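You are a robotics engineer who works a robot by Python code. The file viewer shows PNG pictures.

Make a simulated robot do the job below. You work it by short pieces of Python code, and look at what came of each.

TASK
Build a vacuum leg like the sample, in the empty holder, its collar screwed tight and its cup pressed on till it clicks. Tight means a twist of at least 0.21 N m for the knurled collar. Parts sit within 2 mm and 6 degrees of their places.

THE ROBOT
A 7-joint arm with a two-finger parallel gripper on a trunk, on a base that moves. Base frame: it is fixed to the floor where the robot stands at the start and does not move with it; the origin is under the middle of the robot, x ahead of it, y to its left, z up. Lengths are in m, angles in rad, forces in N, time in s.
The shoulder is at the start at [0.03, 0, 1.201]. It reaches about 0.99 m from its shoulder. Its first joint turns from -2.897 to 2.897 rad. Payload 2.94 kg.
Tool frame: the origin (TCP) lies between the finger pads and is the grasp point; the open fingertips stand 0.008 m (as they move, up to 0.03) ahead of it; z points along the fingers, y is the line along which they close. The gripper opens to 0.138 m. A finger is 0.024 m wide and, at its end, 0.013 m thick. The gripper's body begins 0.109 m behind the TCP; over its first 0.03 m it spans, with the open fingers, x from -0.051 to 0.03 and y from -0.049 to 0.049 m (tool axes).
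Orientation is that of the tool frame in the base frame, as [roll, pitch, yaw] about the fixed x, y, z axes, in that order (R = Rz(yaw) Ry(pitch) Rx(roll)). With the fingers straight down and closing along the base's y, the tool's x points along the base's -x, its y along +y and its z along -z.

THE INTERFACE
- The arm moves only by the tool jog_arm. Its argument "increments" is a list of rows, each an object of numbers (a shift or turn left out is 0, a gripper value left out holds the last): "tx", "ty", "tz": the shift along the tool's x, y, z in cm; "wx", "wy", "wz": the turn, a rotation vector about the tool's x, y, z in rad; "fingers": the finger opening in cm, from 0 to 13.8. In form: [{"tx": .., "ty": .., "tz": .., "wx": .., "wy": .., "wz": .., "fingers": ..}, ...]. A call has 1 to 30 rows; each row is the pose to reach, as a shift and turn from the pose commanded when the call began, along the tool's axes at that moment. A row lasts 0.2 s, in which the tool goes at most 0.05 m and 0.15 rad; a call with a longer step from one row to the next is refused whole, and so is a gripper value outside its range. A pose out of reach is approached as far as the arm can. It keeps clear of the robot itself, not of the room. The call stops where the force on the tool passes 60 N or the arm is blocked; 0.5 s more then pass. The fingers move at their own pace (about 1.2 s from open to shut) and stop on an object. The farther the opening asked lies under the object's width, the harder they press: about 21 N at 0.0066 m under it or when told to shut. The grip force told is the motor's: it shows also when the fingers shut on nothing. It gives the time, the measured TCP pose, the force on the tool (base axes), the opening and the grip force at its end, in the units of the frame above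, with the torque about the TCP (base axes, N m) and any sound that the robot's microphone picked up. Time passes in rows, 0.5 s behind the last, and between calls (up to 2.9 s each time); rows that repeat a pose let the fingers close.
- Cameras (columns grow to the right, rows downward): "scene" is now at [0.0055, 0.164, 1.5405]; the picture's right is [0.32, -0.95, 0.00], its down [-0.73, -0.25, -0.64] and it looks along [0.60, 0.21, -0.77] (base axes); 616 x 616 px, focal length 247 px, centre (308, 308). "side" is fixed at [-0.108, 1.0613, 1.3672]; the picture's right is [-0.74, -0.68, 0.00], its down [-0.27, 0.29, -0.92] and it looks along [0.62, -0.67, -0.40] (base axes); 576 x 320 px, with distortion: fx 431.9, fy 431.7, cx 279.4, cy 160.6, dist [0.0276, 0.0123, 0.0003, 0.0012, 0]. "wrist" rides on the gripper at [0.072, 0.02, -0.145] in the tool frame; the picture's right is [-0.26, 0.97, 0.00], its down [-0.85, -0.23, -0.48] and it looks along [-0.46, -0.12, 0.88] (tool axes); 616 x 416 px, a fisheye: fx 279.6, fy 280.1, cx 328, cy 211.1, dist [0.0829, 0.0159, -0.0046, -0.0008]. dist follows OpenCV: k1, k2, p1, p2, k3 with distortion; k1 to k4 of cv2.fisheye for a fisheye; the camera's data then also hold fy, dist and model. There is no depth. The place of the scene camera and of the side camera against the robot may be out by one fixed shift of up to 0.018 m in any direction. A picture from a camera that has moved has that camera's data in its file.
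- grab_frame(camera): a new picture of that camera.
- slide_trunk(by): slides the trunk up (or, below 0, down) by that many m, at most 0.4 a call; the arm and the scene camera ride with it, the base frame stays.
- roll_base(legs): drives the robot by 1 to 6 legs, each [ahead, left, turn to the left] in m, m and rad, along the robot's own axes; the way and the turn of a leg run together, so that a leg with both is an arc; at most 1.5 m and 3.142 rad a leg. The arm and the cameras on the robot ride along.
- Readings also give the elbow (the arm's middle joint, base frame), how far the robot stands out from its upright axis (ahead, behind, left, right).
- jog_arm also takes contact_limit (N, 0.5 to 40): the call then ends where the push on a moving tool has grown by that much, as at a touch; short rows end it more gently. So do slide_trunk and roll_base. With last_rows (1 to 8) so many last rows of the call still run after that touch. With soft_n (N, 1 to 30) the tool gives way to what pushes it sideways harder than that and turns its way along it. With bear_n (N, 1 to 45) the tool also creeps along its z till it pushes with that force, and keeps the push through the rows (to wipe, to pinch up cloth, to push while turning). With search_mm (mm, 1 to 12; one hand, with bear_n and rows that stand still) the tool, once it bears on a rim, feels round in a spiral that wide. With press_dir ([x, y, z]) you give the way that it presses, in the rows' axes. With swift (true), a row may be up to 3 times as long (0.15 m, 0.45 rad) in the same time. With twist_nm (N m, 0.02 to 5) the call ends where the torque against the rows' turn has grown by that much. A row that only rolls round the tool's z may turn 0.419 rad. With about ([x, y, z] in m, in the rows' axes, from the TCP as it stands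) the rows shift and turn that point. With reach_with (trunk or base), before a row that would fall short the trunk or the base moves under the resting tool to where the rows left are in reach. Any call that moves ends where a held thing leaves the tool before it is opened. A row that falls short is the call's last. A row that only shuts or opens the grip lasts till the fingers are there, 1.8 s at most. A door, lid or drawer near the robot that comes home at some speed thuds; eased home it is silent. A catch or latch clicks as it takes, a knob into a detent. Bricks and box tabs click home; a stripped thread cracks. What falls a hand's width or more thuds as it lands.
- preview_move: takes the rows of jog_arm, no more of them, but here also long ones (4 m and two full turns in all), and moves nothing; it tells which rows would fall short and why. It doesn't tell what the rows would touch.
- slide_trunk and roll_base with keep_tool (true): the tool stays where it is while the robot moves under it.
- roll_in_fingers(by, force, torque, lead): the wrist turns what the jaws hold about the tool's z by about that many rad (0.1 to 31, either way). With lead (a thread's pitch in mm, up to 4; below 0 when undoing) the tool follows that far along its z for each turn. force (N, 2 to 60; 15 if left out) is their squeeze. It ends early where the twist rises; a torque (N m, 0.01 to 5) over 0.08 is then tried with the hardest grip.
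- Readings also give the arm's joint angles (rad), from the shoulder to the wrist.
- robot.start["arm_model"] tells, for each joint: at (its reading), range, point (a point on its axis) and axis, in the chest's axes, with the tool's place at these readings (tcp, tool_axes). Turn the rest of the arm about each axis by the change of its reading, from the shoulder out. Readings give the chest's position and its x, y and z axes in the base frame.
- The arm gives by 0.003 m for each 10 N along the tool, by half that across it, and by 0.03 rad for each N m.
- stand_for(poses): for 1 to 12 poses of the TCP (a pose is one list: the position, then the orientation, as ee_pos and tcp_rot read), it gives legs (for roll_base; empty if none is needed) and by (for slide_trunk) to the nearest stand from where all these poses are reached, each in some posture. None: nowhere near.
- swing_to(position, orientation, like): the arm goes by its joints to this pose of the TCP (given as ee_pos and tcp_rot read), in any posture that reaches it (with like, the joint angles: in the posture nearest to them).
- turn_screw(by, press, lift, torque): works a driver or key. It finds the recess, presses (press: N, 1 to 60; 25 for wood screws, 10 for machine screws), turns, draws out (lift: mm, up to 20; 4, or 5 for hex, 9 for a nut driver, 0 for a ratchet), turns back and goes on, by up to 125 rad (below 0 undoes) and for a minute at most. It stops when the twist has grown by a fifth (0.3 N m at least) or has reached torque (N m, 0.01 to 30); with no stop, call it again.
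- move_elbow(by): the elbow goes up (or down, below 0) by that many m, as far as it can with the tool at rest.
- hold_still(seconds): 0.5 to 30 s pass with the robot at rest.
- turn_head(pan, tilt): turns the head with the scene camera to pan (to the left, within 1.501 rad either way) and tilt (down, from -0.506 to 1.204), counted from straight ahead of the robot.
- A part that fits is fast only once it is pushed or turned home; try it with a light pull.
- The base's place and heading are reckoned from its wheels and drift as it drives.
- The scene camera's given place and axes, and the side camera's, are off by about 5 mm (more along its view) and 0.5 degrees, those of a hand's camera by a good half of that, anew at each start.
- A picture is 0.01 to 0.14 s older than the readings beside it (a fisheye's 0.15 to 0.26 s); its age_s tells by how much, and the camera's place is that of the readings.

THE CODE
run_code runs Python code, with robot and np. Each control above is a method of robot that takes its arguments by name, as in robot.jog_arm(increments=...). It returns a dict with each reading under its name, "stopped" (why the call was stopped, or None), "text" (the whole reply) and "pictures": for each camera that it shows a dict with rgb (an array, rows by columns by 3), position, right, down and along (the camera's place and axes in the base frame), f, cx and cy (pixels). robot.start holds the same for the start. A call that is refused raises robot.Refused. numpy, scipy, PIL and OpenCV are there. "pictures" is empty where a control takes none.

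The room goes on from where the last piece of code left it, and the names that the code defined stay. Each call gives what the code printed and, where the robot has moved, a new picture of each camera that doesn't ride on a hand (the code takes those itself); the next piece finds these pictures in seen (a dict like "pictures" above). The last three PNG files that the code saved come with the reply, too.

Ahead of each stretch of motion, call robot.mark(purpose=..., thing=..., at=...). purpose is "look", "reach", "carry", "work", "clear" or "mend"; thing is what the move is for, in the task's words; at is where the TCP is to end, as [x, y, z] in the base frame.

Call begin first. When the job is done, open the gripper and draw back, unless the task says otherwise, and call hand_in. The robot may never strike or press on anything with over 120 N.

Request:
begin()

```text
The code runs in /workdir/runs/start0.
time_s: 0.0
ee_pos: [0.0844, 0.408, 1.1358]
tcp_rot: [3.142, 0.0, -3.141]
ft_force: [0.1, 0.2, -0.1]
torque: [-0.02, 0.0, 0.01]
gripper_width: 0.1379
gripper_force: 0.1
joint angles: [-0.726, 0.222, 0.806, 1.929, -0.182, 1.065, 1.609]
elbow: [0.0902, 0.0829, 1.5497]
trunk travel left (down, up): [-0.421, 0.033]
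robot x, y, heading: [0.0008, 0.0018, 0.002]
stands out: [0.283, 0.283, 0.502, 0.283]
chest position: [0.0, -0.0002, 1.2018]
chest axes: [[1.0, 0.0, 0.0], [0.0, 1.0, 0.0], [0.0, 0.0, 1.0]]
head pan, tilt: [0.328, 0.88]
at 0 s; pictures: scene, side
```

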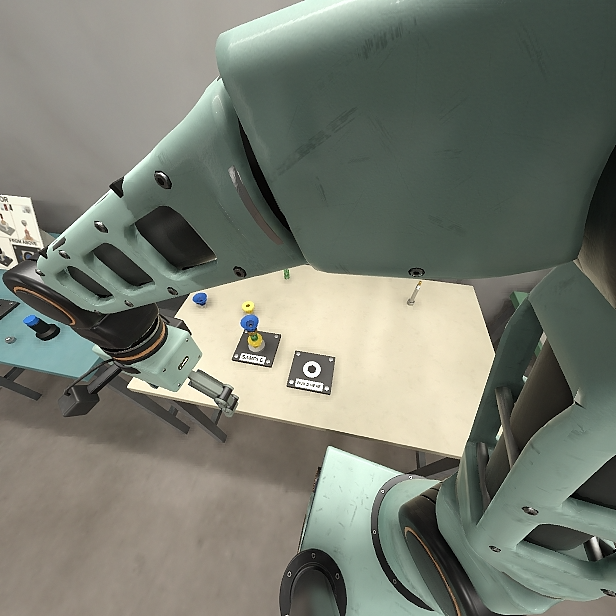

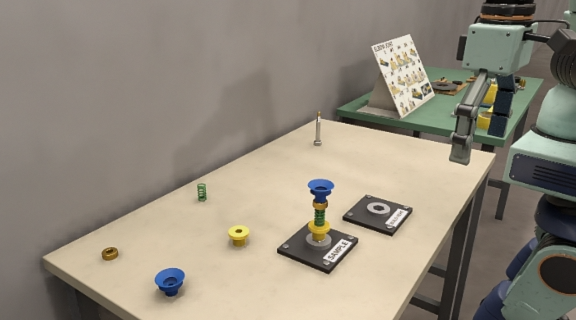

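```python
from PIL import Image
import cv2
print(robot.start.keys())
for k,v in robot.start['pictures'].items():
    print(k,{a:b for a,b in v.items() if a!='rgb'})
print(robot.start['arm_model'])
def crop(p,x0,y0,x1,y1,s,name):
    im=p['rgb'] if isinstance(p,dict) else p
    c=Image.fromarray(np.asarray(im,dtype=np.uint8)[y0:y1,x0:x1]).resize(((x1-x0)*s,(y1-y0)*s),Image.BICUBIC)
    c.save(name)
P0=robot.start['pictures']
crop(P0['side'],260,160,430,280,7,'a.png')
crop(P0['side'],80,160,280,310,6,'b.png')
crop(P0['scene'],180,250,440,410,5,'c.png')
```

```text
dict_keys(['stopped', 'text', 'time_s', 'ee_pos', 'tcp_rot', 'ft_force', 'torque', 'gripper_width', 'gripper_force', 'joint angles', 'elbow', 'trunk travel left (down, up)', 'robot x, y, heading', 'stands out', 'chest position', 'chest axes', 'head pan, tilt', 'pictures', 'arm_model'])
scene {'position': array([0.0055, 0.164 , 1.5405]), 'right': array([ 0.3222, -0.9467,  0.    ]), 'down': array([-0.7297, -0.2483, -0.637 ]), 'along': array([ 0.6031,  0.2052, -0.7708]), 'f': 246.7, 'cx': 308.0, 'cy': 308.0, 'age_s': 0.026}
wrist {'position': array([0.0115, 0.4287, 1.2792]), 'right': array([2.636e-01, 9.647e-01, 1.000e-04]), 'down': array([ 0.8482, -0.2318,  0.4762]), 'along': array([ 0.4595, -0.1254, -0.8793]), 'f': 279.6, 'cx': 328.0, 'cy': 211.1, 'fy': 280.1, 'dist': array([ 0.0829,  0.0159, -0.0046, -0.0008]), 'model': 'fisheye', 'age_s': 0.219}
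side {'position': array([-0.108 ,  1.0613,  1.3672]), 'right': array([-0.7357, -0.6773,  0.    ]), 'down': array([-0.2704,  0.2938, -0.9168]), 'along': array([ 0.6209, -0.6746, -0.3993]), 'f': 431.9, 'cx': 279.4, 'cy': 160.6, 'fy': 431.7, 'dist': array([0.0276, 0.0123, 0.0003, 0.0012, 0.    ]), 'model': 'radial', 'age_s': 0.054}
{'at': [-0.72571, 0.22131, 0.80687, 1.92929, -0.18221, 1.065, 1.60919], 'range': [[-2.86234, 2.86234], [-1.46608, 2.05949], [-2.56563, 2.56563], [0.03491, 2.56563], [-2.86234, 2.86234], [-2.00713, 2.00713], [-3.00197, 3.00197]], 'point': [[0.03, 0.0, -0.14], [0.03, 0.0, 0.0], [0.0477, 0.0157, 0.1054], [0.09, 0.0863, 0.346], [0.0918, 0.2007, 0.3212], [0.0838, 0.4087, 0.2059], [0.0838, 0.4087, 0.1359]], 'axis': [[0.0, 0.0, -1.0], [-0.6636, 0.7481, 0.0], [0.1643, 0.1457, 0.9756], [-0.9861, 0.05, 0.1585], [-0.0336, 0.8741, -0.4845], [-0.9993, -0.0384, 0.0], [0.0, 0.0, -1.0]], 'slides': [False, False, False, False, False, False, False], 'tcp': [0.0838, 0.4087, -0.0661], 'tool_axes': [[-1.0, 0.0, 0.0], [0.0, 1.0, 0.0], [0.0, 0.0, -1.0]]}
at 0 s; pictures: a.png, b.png, c.png
```

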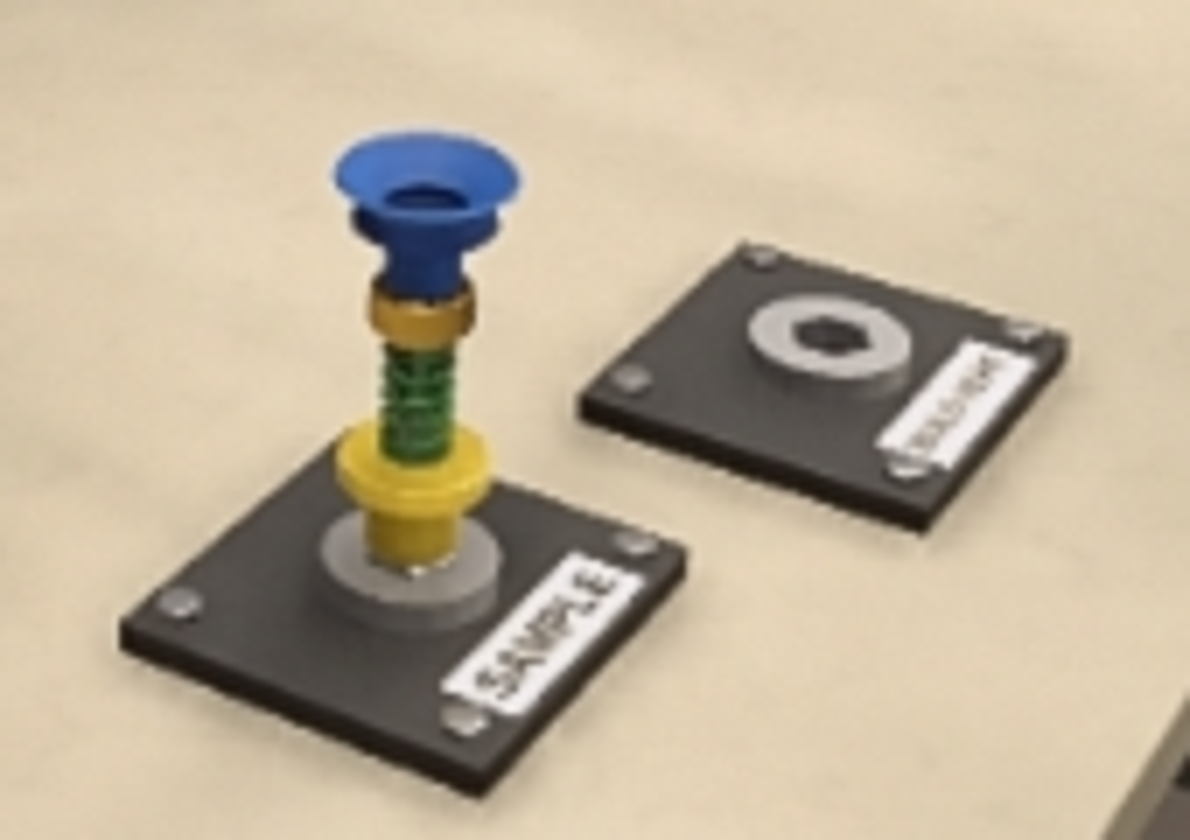

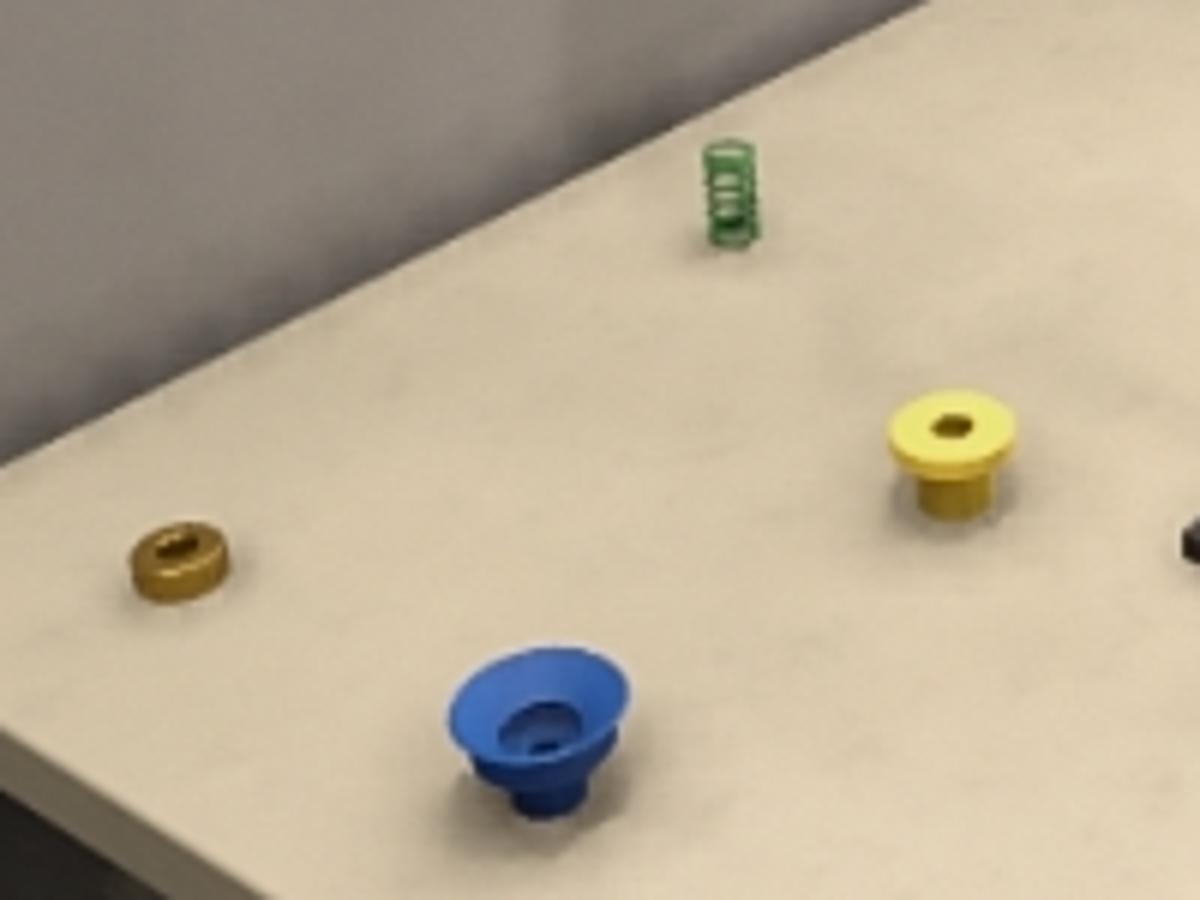

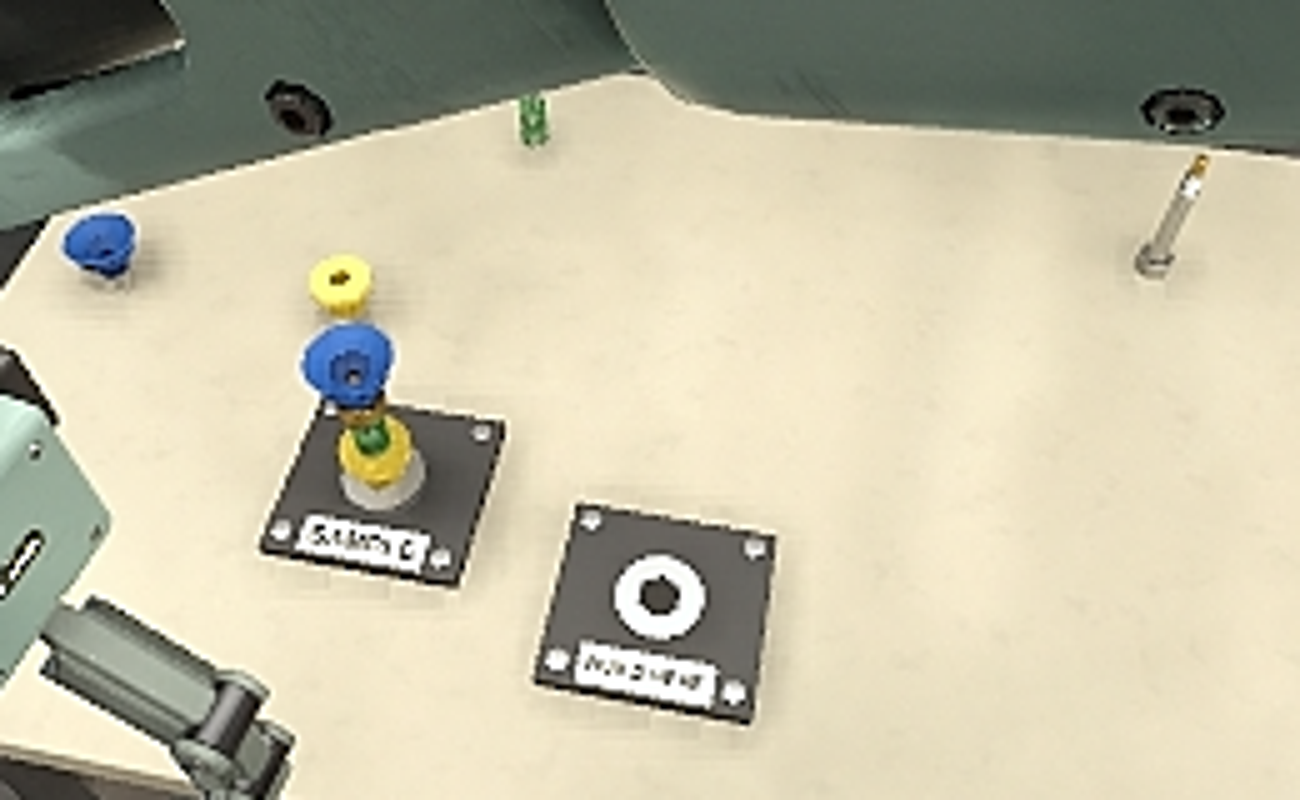

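```python
from scipy.spatial.transform import Rotation as Rot
from scipy.optimize import least_squares
np.set_printoptions(precision=4,suppress=True,linewidth=150)
def camR(p):
    M=np.stack([p['right'],p['down'],p['along']],1).astype(float)
    u,s,vt=np.linalg.svd(M); return u@vt
def K(p): return np.array([[p['f'],0,p['cx']],[0,p.get('fy',p['f']),p['cy']],[0,0,1.]])
def ray(p,u,v):
    pt=np.array([[[u,v]]],float)
    m=p.get('model')
    if m=='fisheye': n=cv2.fisheye.undistortPoints(pt,K(p),np.array(p['dist'],float))[0,0]
    elif m: n=cv2.undistortPoints(pt,K(p),np.array(p['dist'],float))[0,0]
    else: n=[(u-p['cx'])/p['f'],(v-p['cy'])/p['f']]
    d=camR(p)@np.array([n[0],n[1],1.]); return np.array(p['position'],float),d/np.linalg.norm(d)
def proj(p,X):
    X=np.atleast_2d(np.array(X,float)); c=(X-p['position'])@camR(p)
    m=p.get('model')
    if m=='fisheye':
        r=np.hypot(c[:,0],c[:,1])+1e-12; th=np.arctan2(r,c[:,2]); k=p['dist']
        td=th*(1+k[0]*th**2+k[1]*th**4+k[2]*th**6+k[3]*th**8)
        return np.stack([p['cx']+p['f']*td*c[:,0]/r,p['cy']+p['fy']*td*c[:,1]/r],1)
    d=np.array(p['dist'],float) if m else np.zeros(5)
    return cv2.projectPoints(c.reshape(-1,1,3),np.zeros(3),np.zeros(3),K(p),d)[0].reshape(-1,2)
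def tri(obs):
    A=np.zeros((3,3));b=np.zeros(3);rs=[]
    for p,u,v in obs:
        o,d=ray(p,u,v);M=np.eye(3)-np.outer(d,d);A+=M;b+=M@o;rs.append((o,M))
    X=np.linalg.solve(A,b);return X,[round(float(np.linalg.norm(M@(X-o))),4) for o,M in rs]
def onz(p,u,v,z):
    o,d=ray(p,u,v);return o+d*(z-o[2])/d[2]
def grab(cam,n=4):
    ps=[robot.grab_frame(camera=cam)['pictures'][cam] for i in range(n)]
    p=dict(ps[-1]);p['f32']=np.mean([np.asarray(q['rgb'],float) for q in ps],0);p['rgb']=p['f32'].round().astype(np.uint8);return p
sc,sd=P0['scene'],P0['side']
def A_(x,y): return (260+(x+.5)/7-.5,160+(y+.5)/7-.5)
def B_(x,y): return (80+(x+.5)/6-.5,160+(y+.5)/6-.5)
def C_(x,y): return (180+(x+.5)/5-.5,250+(y+.5)/5-.5)
for n,a,c in [('hole',A_(830,334),C_(659,596)),('plate_fl',A_(578,397),C_(578,504)),('plate_fr',A_(746,241),C_(778,536)),('plate_nr',A_(1068,335),C_(752,720)),('plate_nl',A_(925,513),C_(534,680)),
  ('s_nl',A_(482,772),C_(260,547)),('s_nr',A_(688,552),C_(459,583)),
  ('samplecup',A_(428,175),C_(349,360)),('yellow',B_(952,427),C_(340,278)),('cup',B_(539,705),C_(99,240)),('springbase',B_(734,237),C_(535,138)),('stembase',(317.5,143),C_(1154,262))]:
    print(n,*tri([(sd,*a),(sc,*c)]))
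Image.fromarray(P0['wrist']['rgb']).resize((1232,832),Image.BICUBIC).save('a.png')
crop(sd,295,100,345,155,14,'b.png')
```

```text
hole [0.3175 0.2595 0.8659] [0.0009, 0.0009]
plate_fl [0.3676 0.33   0.8519] [0.0014, 0.0014]
plate_fr [0.3841 0.2037 0.8551] [0.0007, 0.0007]
plate_nr [0.2678 0.1881 0.8551] [0.0007, 0.0007]
plate_nl [0.2512 0.3132 0.8513] [0.0006, 0.0006]
s_nl [0.276  0.5064 0.85  ] [0.0008, 0.0008]
s_nr [0.2934 0.3794 0.8502] [0.0007, 0.0007]
samplecup [0.3421 0.4513 0.9865] [0.002, 0.002]
yellow [0.476  0.5518 0.8696] [0.0023, 0.0023]
cup [0.4525 0.7362 0.8705] [0.0033, 0.0033]
springbase [0.6828 0.4874 0.8419] [0.003, 0.003]
stembase [ 0.698  -0.0019  0.8503] [0.0022, 0.0022]
at 0 s; pictures: a.png, b.png
```

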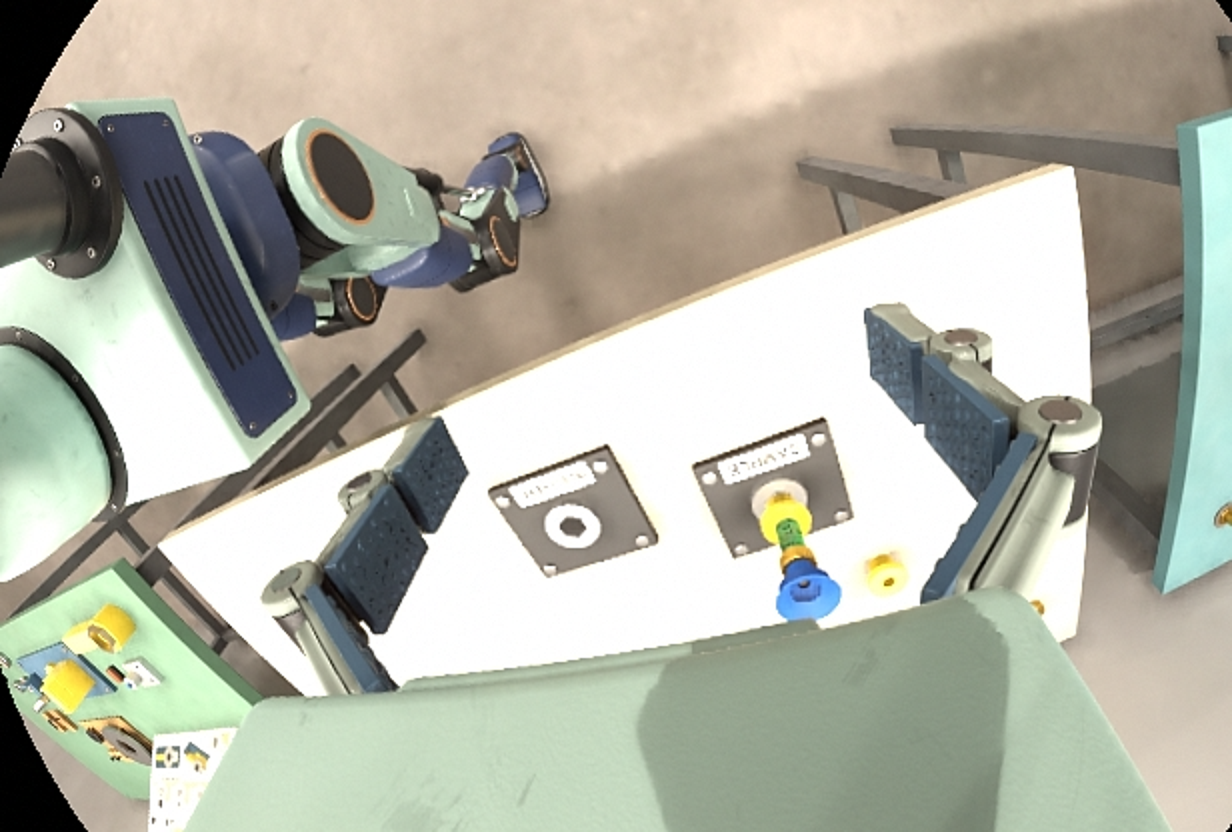

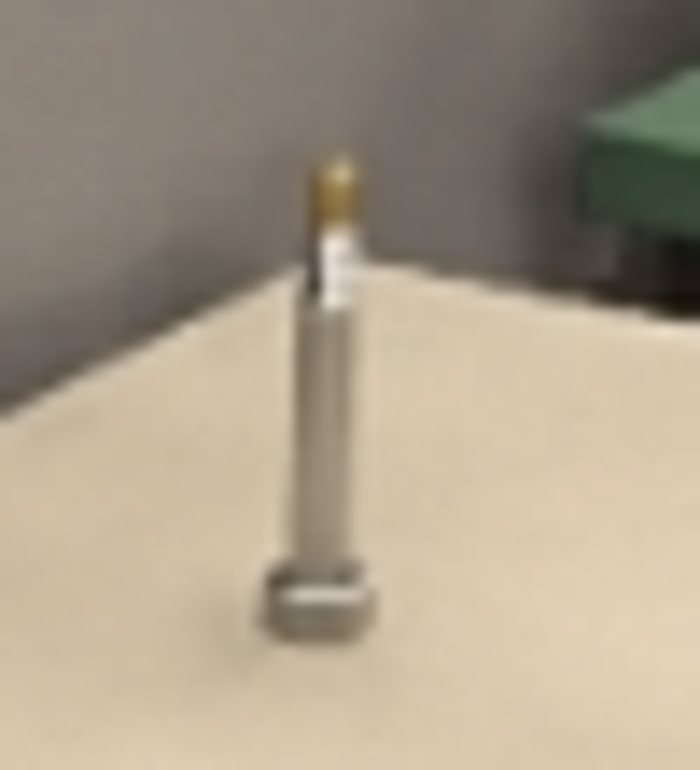

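```python
sd=grab('side',10); sc=grab('scene',10); w0=grab('wrist',6)
print(robot.grab_frame(camera='wrist')['text'])
crop(sd,295,172,345,256,12,'a.png')
crop(w0,230,200,470,320,6,'b.png')
print('collar',onz(sd,*B_(179,545),0.852))
for uv in [(128,388),(300,423),(460,457),(470,284),(176,315)]: print(uv,onz(sc,*uv,0.84))
for uv in [(44,258),(495,154),(400,315),(320,118)]: print(uv,onz(sd,*uv,0.84))
for n,a,c,w in [('hole',A_(830,334),C_(659,596),(572/2,526/2)),('plate_fl',A_(578,397),C_(578,504),(658/2,543/2)),('plate_fr',A_(746,241),C_(778,536),(546/2,578/2)),('yellow',B_(952,427),C_(340,278),(888/2,578/2))]:
    print(n,*tri([(sd,*a),(sc,*c),(w0,*w)]),*tri([(sd,*a),(w0,*w)]))
D=[np.pi,0,np.pi]
print(robot.stand_for(poses=[[0.698,0,0.92]+D,[0.698,0,1.0]+D])['text'])
print(robot.stand_for(poses=[[0.3175,0.26,0.92]+D,[0.3175,0.26,1.05]+D,[0.476,0.552,0.86]+D,[0.4525,0.736,0.86]+D,[0.683,0.487,0.86]+D,list(onz(sd,*B_(179,545),0.852))+D])['text'])
```

```text
taken
collar [0.6383 0.7566 0.852 ]
(128, 388) [0.0997 0.7484 0.84  ]
(300, 423) [0.1711 0.2428 0.84  ]
(460, 457) [ 0.2242 -0.1561  0.84  ]
(470, 284) [ 0.8807 -0.2237  0.84  ]
(176, 315) [0.3696 0.7897 0.84  ]
(44, 258) [0.7281 0.8492 0.84  ]
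(495, 154) [ 0.2493 -0.326   0.84  ]
(400, 315) [0.1255 0.5101 0.84  ]
(320, 118) [ 0.8794 -0.248   0.84  ]
hole [0.317  0.2607 0.865 ] [0.002, 0.0013, 0.0025] [0.3146 0.264  0.8682] [0.0016, 0.0016]
plate_fl [0.3675 0.3315 0.8519] [0.0016, 0.0021, 0.0021] [0.3657 0.3343 0.8549] [0.0008, 0.0008]
plate_fr [0.384  0.2048 0.8543] [0.0016, 0.0013, 0.0022] [0.3811 0.2087 0.8577] [0.001, 0.001]
yellow [0.4741 0.5544 0.8697] [0.0034, 0.0035, 0.0044] [0.4702 0.5572 0.8738] [0.0028, 0.0028]
legs: [[0.225, 0.075, 0.0], [0.0, 0.0, 0.262]]
by: -0.3
legs: [[0.15, 0.375, 0.0]]
by: -0.3
at 0 s; pictures: scene, side, a.png, b.png
```

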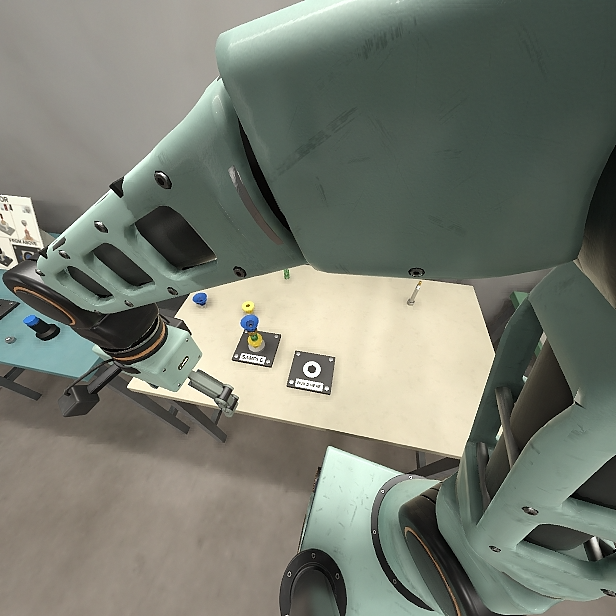

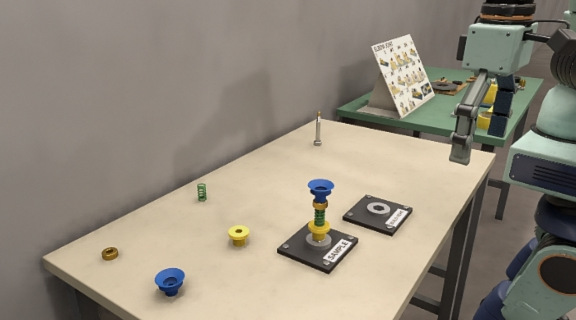

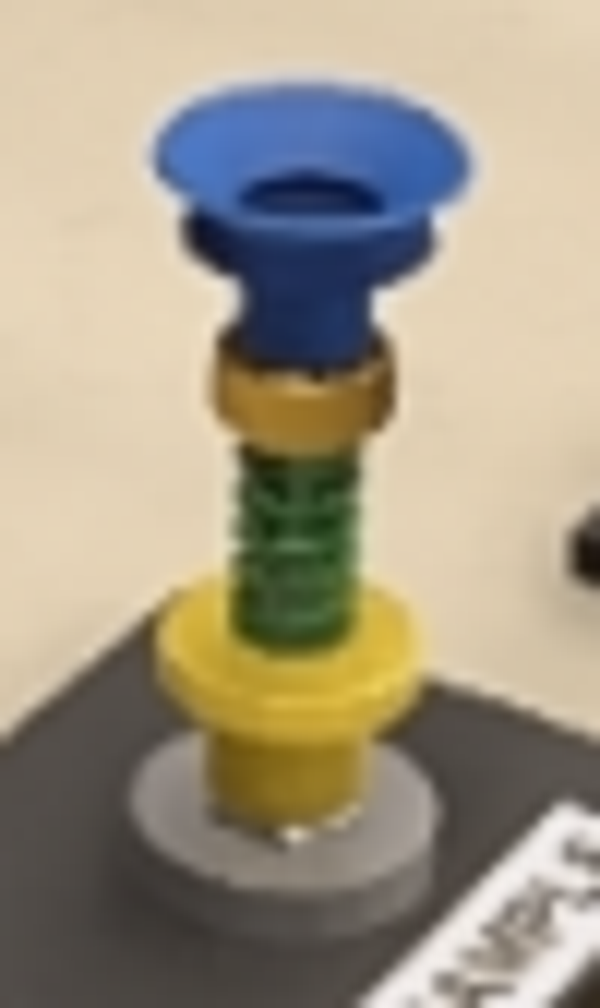

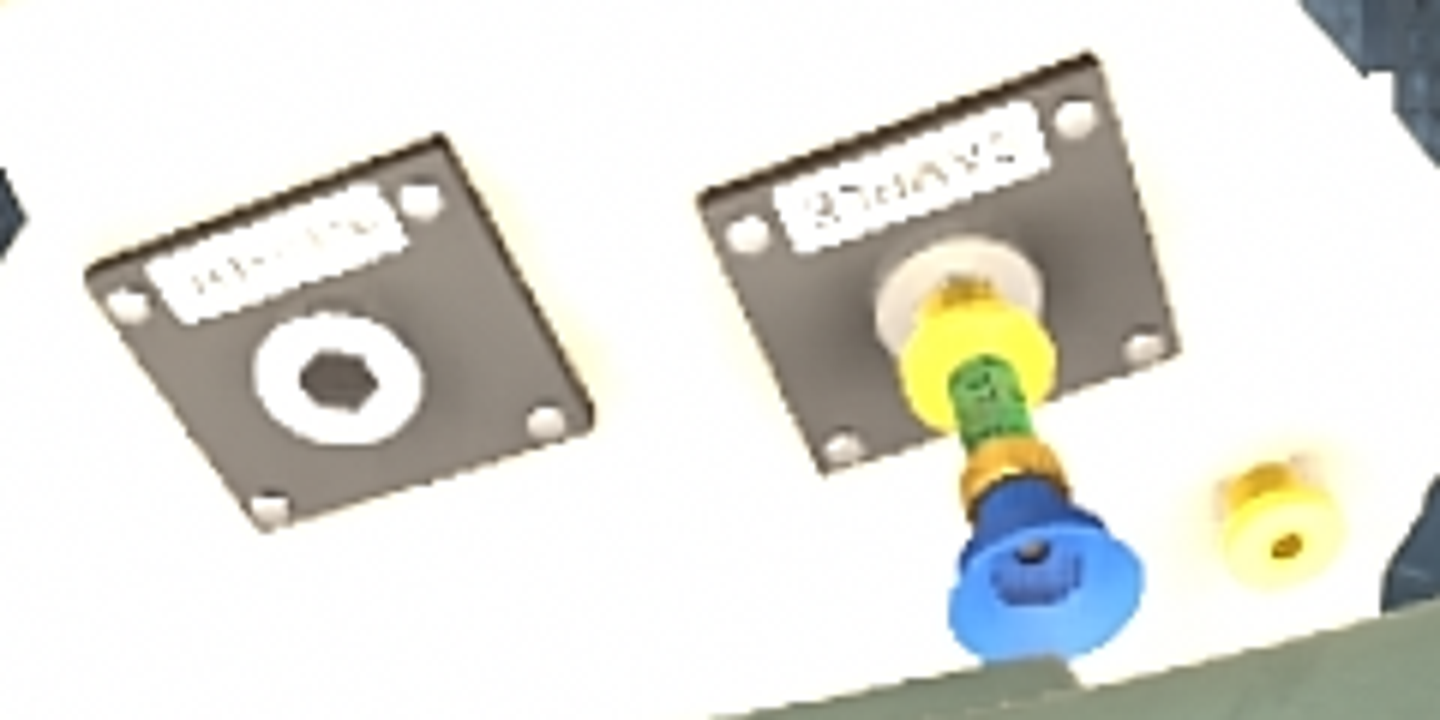

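```python
AM=robot.start['arm_model']
q0=np.array(AM['at']);qr=np.array(AM['range']);JP=np.array(AM['point']);JA=np.array(AM['axis']);JA/=np.linalg.norm(JA,axis=1)[:,None]
def fk(q,full=False):
    R=np.eye(3);t=np.zeros(3);pts=[]
    for i in range(7):
        pts.append(R@JP[i]+t)
        Ri=Rot.from_rotvec(JA[i]*(q[i]-q0[i])).as_matrix();ti=JP[i]-Ri@JP[i]
        t=R@ti+t;R=R@Ri
    p=R@np.array(AM['tcp'])+t;Rt=R@np.array(AM['tool_axes']).T
    return (p,Rt,np.array(pts)) if full else (p,Rt)
def Rdown(yaw): return Rot.from_euler('z',yaw).as_matrix()@np.diag([-1.,1,-1])
def RR(r): return Rot.from_euler('xyz',r['tcp_rot']).as_matrix()
def ik(p,R,chest,qs=None):
    qs=q0 if qs is None else np.array(qs)
    def f(q):
        a,b=fk(q);return np.r_[a+chest-p,0.3*Rot.from_matrix(b@R.T).as_rotvec(),1e-3*(q-qs)]
    s=least_squares(f,np.clip(qs,qr[:,0]+1e-3,qr[:,1]-1e-3),bounds=(qr[:,0],qr[:,1]));return s.x,np.linalg.norm(s.fun[:6])
for a in np.arange(0.1,2.0,0.2):
    q=q0.copy();q[3]=a;print(round(a,2),np.linalg.norm(fk(q,1)[2][5]-JP[1]).round(4),end='; ')
print()
cur_p=np.array(robot.start['ee_pos']);cur_R=RR(robot.start)
def row(p,R,p0=None,R0=None,f=None):
    p0=cur_p if p0 is None else p0;R0=cur_R if R0 is None else R0
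    t=R0.T@(np.array(p)-p0)*100;w=Rot.from_matrix(R0.T@R).as_rotvec()
    d=dict(tx=float(t[0]),ty=float(t[1]),tz=float(t[2]),wx=float(w[0]),wy=float(w[1]),wz=float(w[2]))
    if f is not None:d['fingers']=float(f)
    return d
print(robot.preview_move(increments=[row([0.3,0.25,1.1],Rdown(0)),row([0.6,0.05,1.05],Rdown(0)),row([0.698,0,1.0],Rdown(0)),row([0.698,0,0.92],Rdown(0))])['text'])
print(ik(np.array([0.698,0,0.92]),Rdown(0),np.array([0,0,1.2018])))
```

```text
0.1 0.7124; 0.3 0.7122; 0.5 0.7048; 0.7 0.6903; 0.9 0.669; 1.1 0.641; 1.3 0.6066; 1.5 0.5661; 1.7 0.52; 1.9 0.4687; 
every row is in reach
(array([ 0.2044,  1.185 ,  0.4885,  0.9078, -0.4978,  1.1448,  0.2139]), np.float64(1.9115838589579934e-05))
at 0 s; pictures: scene, side
```

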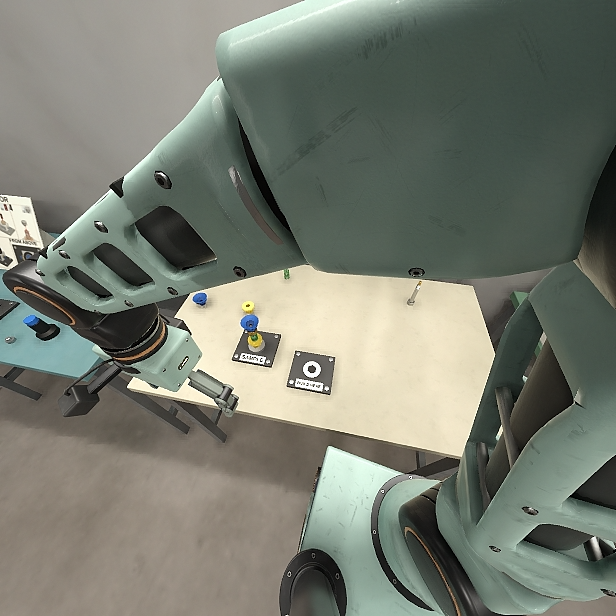

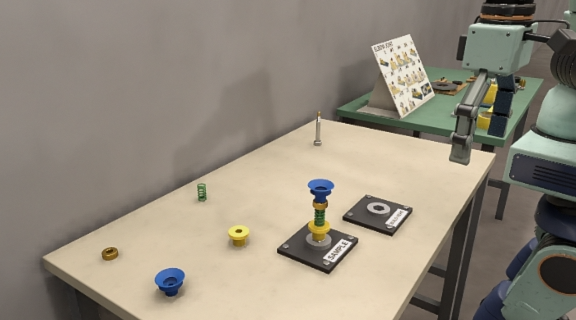

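```python
crop(w0,0,30,300,300,4,'a.png')
crop(w0,370,30,616,200,5,'b.png')
crop(sd,396,100,576,320,5,'c.png')
for uv in [(400,82),(447,67),(208,170),(175,186),(262,68),(272,100)]: print(uv,onz(w0,*uv,0.0))
for uv in [(222,438),(186,430)]: print(uv,onz(sc,*uv,0.0))
for uv in [(80,272),(220,207),(400,128),(536,85)]: print(uv,onz(w0,*uv,0.842))
```

```text
(400, 82) [0.1403 0.7227 0.    ]
(447, 67) [0.1166 0.9497 0.    ]
(208, 170) [ 0.2921 -0.2773  0.    ]
(175, 186) [ 0.3169 -0.5035  0.    ]
(262, 68) [-0.0763  0.1557  0.    ]
(272, 100) [0.0709 0.1535 0.    ]
(222, 438) [0.1534 0.727  0.    ]
(186, 430) [0.1231 0.9451 0.    ]
(80, 272) [ 0.2434 -0.3115  0.842 ]
(220, 207) [0.1796 0.1777 0.842 ]
(400, 128) [0.1258 0.5158 0.842 ]
(536, 85) [0.0998 0.7677 0.842 ]
at 0 s; pictures: a.png, b.png, c.png
```

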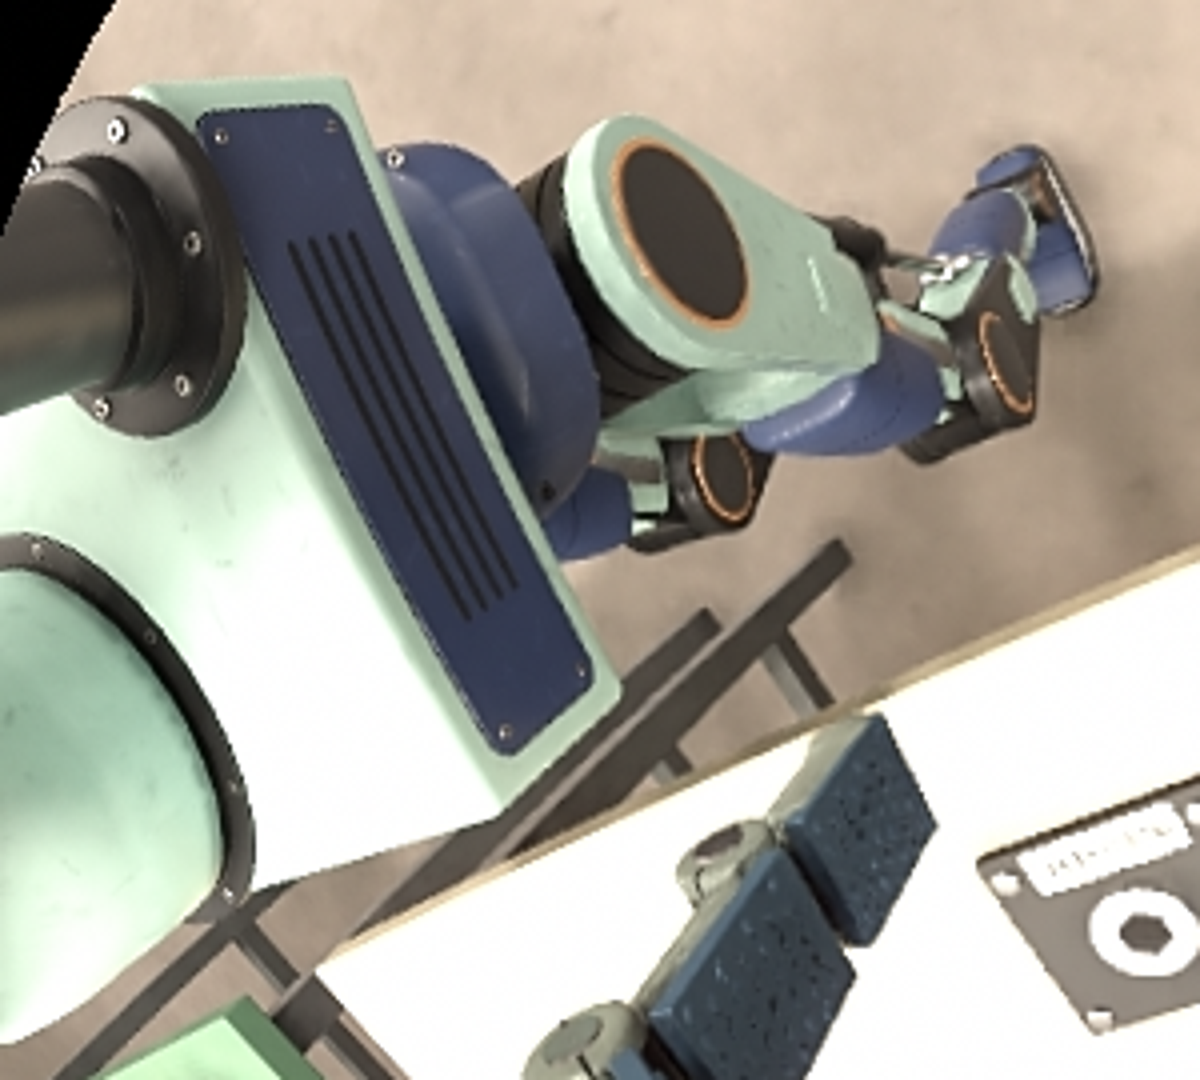

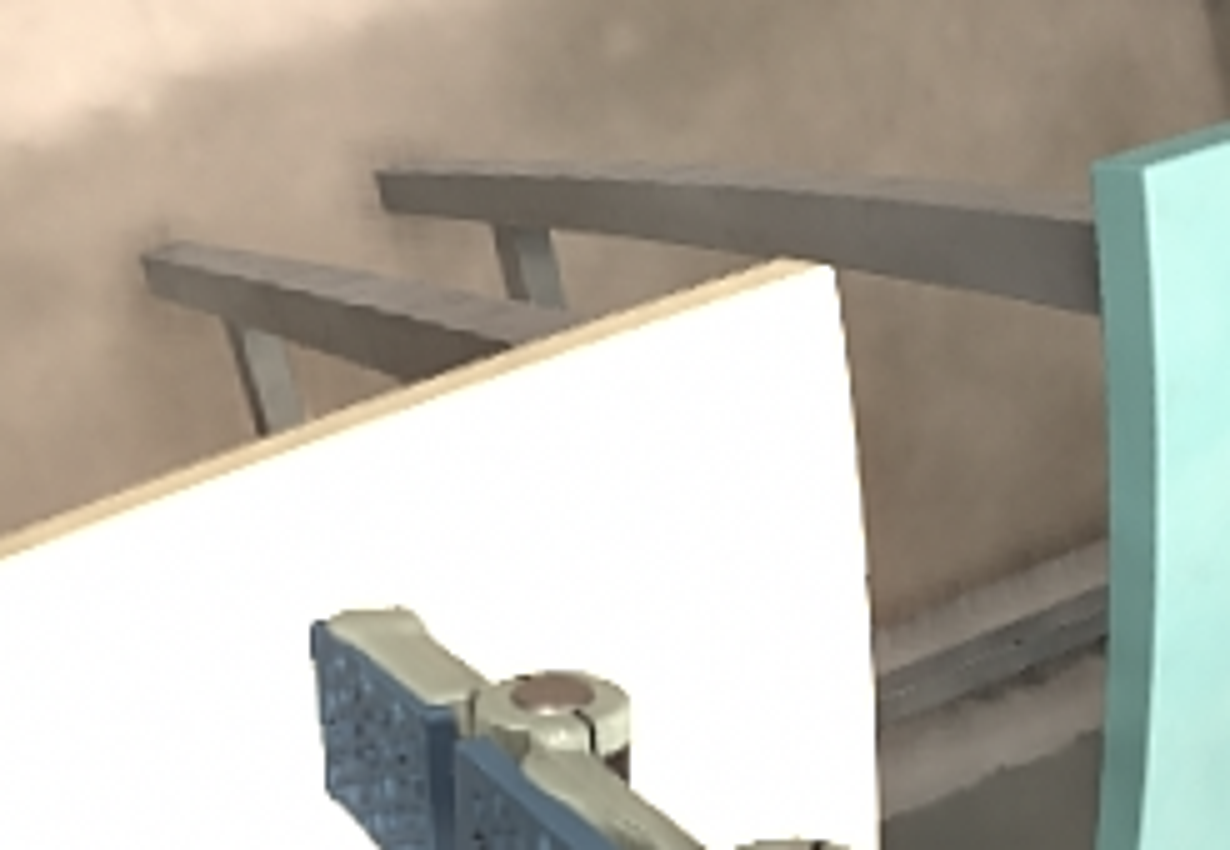

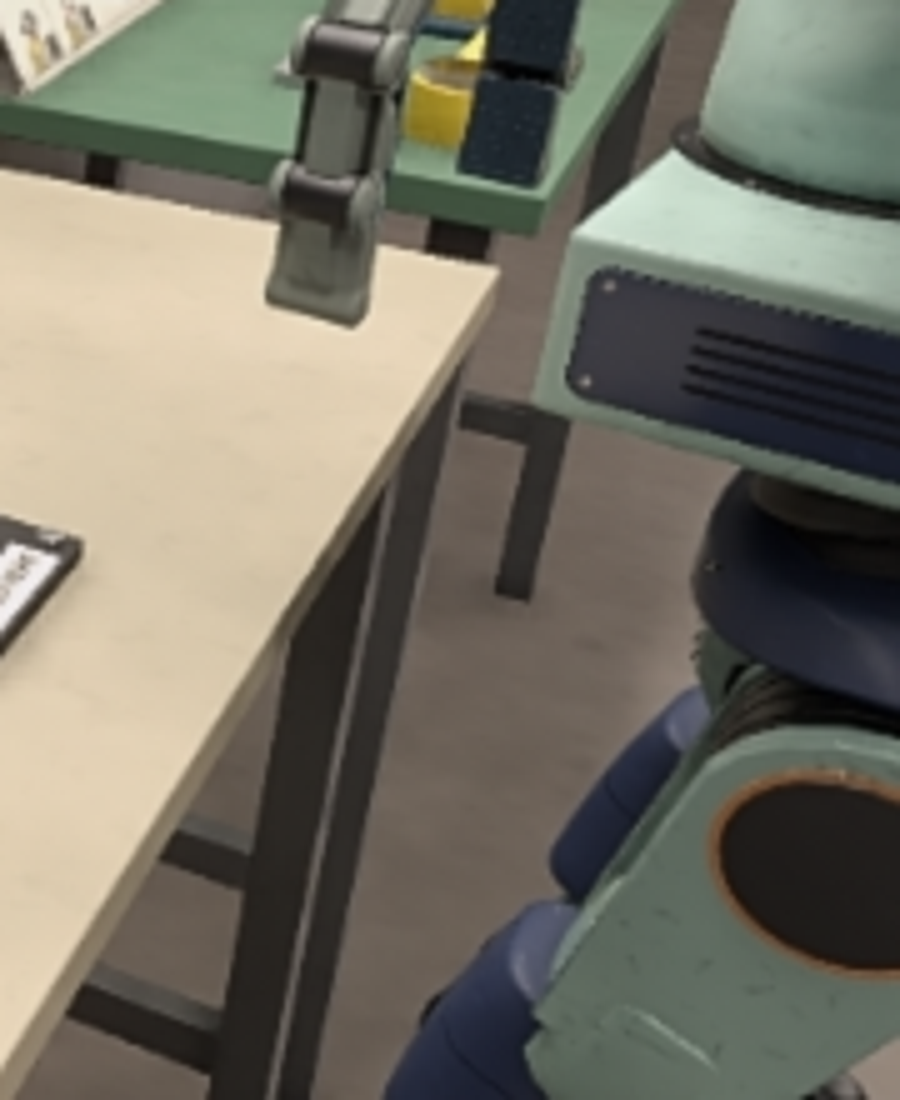

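```python
from scipy.spatial.transform import Slerp
from scipy.interpolate import BSpline
last=robot.start
def upd(r,show=True):
    global last,cur_p,cur_R
    last=r;cur_p=np.array(r['ee_pos']);cur_R=RR(r)
    if show: print(r['text'])
    return r
def plan(pts,R=None,f=None,vmax=0.045,wmax=0.13,nmin=3,rfrac=(0,1),ffrac=(0,0.8)):
    # flowing path: B-spline with the points as its control polygon, eased in and out
    C=np.array([cur_p]+[np.array(p,float) for p in pts]);k=min(2,len(C)-1)
    kn=np.r_[[0]*k,np.linspace(0,1,len(C)-k+1),[1]*k]
    S=BSpline(kn,C,k)(np.linspace(0,1,600));L=np.r_[0,np.cumsum(np.linalg.norm(np.diff(S,axis=0),axis=1))]
    R=cur_R if R is None else R
    sl=Slerp([0,1],Rot.from_matrix([cur_R,R]));f0=last['gripper_width']*100
    for n in range(nmin,31):
        v=np.minimum(1,np.minimum(np.arange(n)+.7,n-np.arange(n)-.5)/2.5);s=np.cumsum(v)/v.sum()
        ps=np.stack([np.interp(s*L[-1],L,S[:,j]) for j in range(3)],1)
        Rs=sl(np.clip((s-rfrac[0])/(rfrac[1]-rfrac[0]),0,1))
        dp=np.linalg.norm(np.diff(np.vstack([cur_p,ps]),axis=0),axis=1).max()
        Ra=Rot.concatenate([Rot.from_matrix(cur_R),Rs]);dw=(Ra[:-1].inv()*Ra[1:]).magnitude().max()
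        if dp<=vmax and dw<=wmax:break
    else: raise ValueError('too long')
    return [row(ps[i],Rs[i].as_matrix(),f=None if f is None else min(13.8,max(0,f0+(f-f0)*np.clip((s[i]-ffrac[0])/(ffrac[1]-ffrac[0]),0,1)))) for i in range(n)]
def go(pts,R=None,f=None,kw={},show=True,**a):
    rows=plan(pts,R,f,**a);t=robot.preview_move(increments=rows)['text']
    if 'every row is in reach' not in t: print('PREVIEW',t);raise RuntimeError('reach')
    return upd(robot.jog_arm(increments=rows,**kw),show)
W={}
def wshot(name,n=5):
    robot.grab_frame(camera='wrist')
    p=grab('wrist',n);p['tp']=cur_p.copy();p['tR']=cur_R.copy();p['gw']=last['gripper_width'];W[name]=p;return p
def full(p,name='a.png',s=2): crop(p,0,0,p['rgb'].shape[1],p['rgb'].shape[0],s,name)
w0['tp']=cur_p.copy();w0['tR']=cur_R.copy();w0['gw']=0.1379;W['w0']=w0
robot.mark(purpose='reach',thing='stem of the vacuum leg',at=[0.695,0.002,0.915])
go([[0.55,0.09,1.1],[0.695,0.002,1.0]],Rdown(0),f=5)
w=wshot('s1');full(w)
print({a:b for a,b in w.items() if a not in('rgb','f32')})
```

```text
time_s: 4.3
ee_pos: [0.6928, 0.0044, 0.9971]
tcp_rot: [3.139, -0.003, -3.139]
ft_force: [0.0, 0.2, 0.0]
torque: [0.0, -0.01, 0.02]
gripper_width: 0.05
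gripper_force: 0.1
joint angles: [0.15, 1.045, 0.36, 0.908, -0.325, 1.239, 0.143]
elbow: [0.3536, -0.0374, 1.3513]
joints allow a turn about the tool's z of: [3.142, -3.316]
trunk travel left (down, up): [-0.421, 0.033]
robot x, y, heading: [0.0008, 0.0018, 0.002]
stands out: [0.745, 0.283, 0.283, 0.283]
chest position: [-0.0001, -0.0002, 1.2017]
chest axes: [[1.0, 0.0, 0.0001], [0.0, 1.0, 0.0], [-0.0001, 0.0, 1.0]]
head pan, tilt: [0.328, 0.88]
{'position': array([0.6227, 0.0225, 1.1415]), 'right': array([0.2588, 0.966 , 0.001 ]), 'down': array([ 0.8516, -0.2286,  0.4718]), 'along': array([ 0.4559, -0.1213, -0.8817]), 'f': 279.6, 'cx': 328.0, 'cy': 211.1, 'fy': 280.1, 'dist': array([ 0.0829,  0.0159, -0.0046, -0.0008]), 'model': 'fisheye', 'age_s': 0.224, 'tp': array([0.6928, 0.0044, 0.9971]), 'tR': array([[-1.    , -0.0026, -0.003 ],
       [-0.0026,  1.    ,  0.0026],
       [ 0.003 ,  0.0026, -1.    ]]), 'gw': 0.05}
at 4 s; pictures: scene, side, a.png
```

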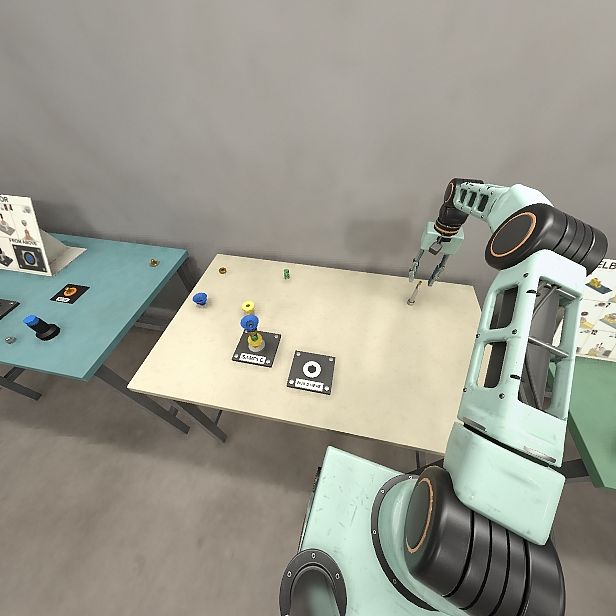

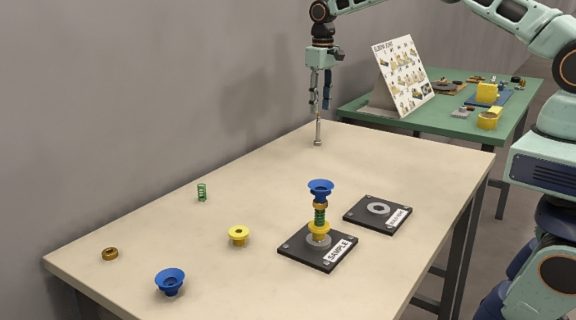

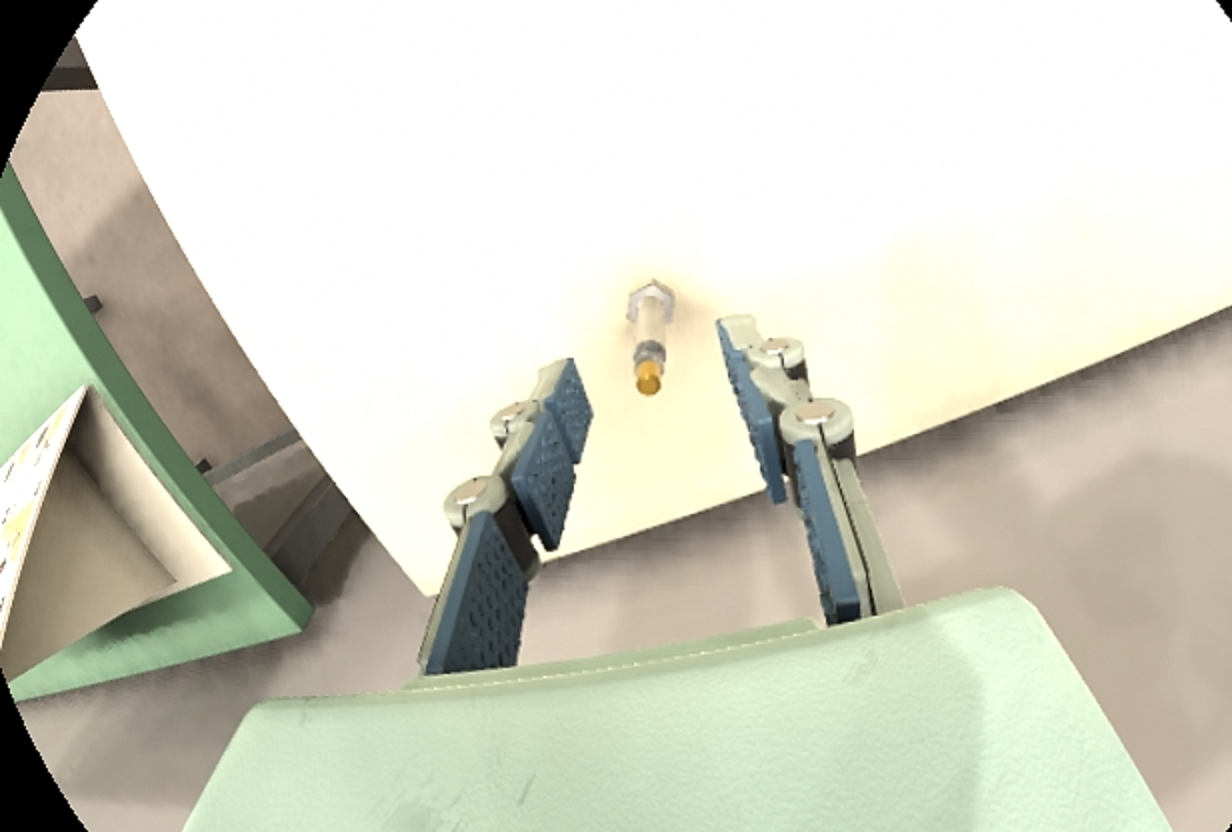

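```python
sd1=grab('side',8);sc1=grab('scene',8)
def zoom(p,x0,y0,x1,y1,s,name,curves=[],gam=1.0,pts=[]):
    im=(p['f32'] if 'f32' in p else p['rgb'].astype(float))[y0:y1,x0:x1]
    im=cv2.resize(im.astype(np.float32),None,fx=s,fy=s,interpolation=cv2.INTER_CUBIC)
    im=np.ascontiguousarray((255*np.clip(im/255,0,1)**gam).astype(np.uint8))
    cols=[(255,0,0),(0,200,255),(255,0,255),(0,200,0),(0,0,255),(255,128,0)]
    for i,c in enumerate(curves):
        uv=(proj(p,c)-[x0,y0]+.5)*s-.5
        cv2.polylines(im,[(uv*16).round().astype(np.int32)],False,cols[i%6],1,cv2.LINE_AA,4)
    for u in pts:
        uv=(np.array(u)-[x0,y0]+.5)*s-.5;cv2.circle(im,tuple(int(round(a)) for a in uv),2,(255,0,0),-1)
    for x in range((x0//10+1)*10,x1,10):
        X=int((x-x0+.5)*s);cv2.line(im,(X,0),(X,8),(255,0,0),1);cv2.putText(im,str(x),(X-12,20),0,.4,(255,0,0),1)
    for y in range((y0//10+1)*10,y1,10):
        Y=int((y-y0+.5)*s);cv2.line(im,(0,Y),(8,Y),(255,0,0),1);cv2.putText(im,str(y),(10,Y+4),0,.4,(255,0,0),1)
    Image.fromarray(im).save(name)
    return lambda x,y:(x0+(x+.5)/s-.5,y0+(y+.5)/s-.5)
Za=zoom(w,295,132,355,204,14,'a.png',gam=2)
Zb=zoom(w,240,140,420,290,7,'b.png')
Zc=zoom(sd1,290,75,350,155,12,'c.png')
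print(robot.grab_frame(camera='wrist')['pictures']['wrist']['position'])
print(cur_R.T@(w['position']-cur_p),(cur_R.T@camR(w)).T)
print(w0['tR'].T@(w0['position']-w0['tp']),(w0['tR'].T@camR(w0)).T)
```

```text
[0.6227 0.0225 1.1415]
[ 0.0705  0.0187 -0.1441] [[-0.2613  0.9653  0.0008]
 [-0.8496 -0.2296 -0.4749]
 [-0.4583 -0.1247  0.88  ]]
[ 0.0729  0.0207 -0.1434] [[-0.2641  0.9645 -0.0005]
 [-0.8481 -0.2325 -0.4762]
 [-0.4594 -0.1253  0.8794]]
at 4 s; pictures: a.png, b.png, c.png
```

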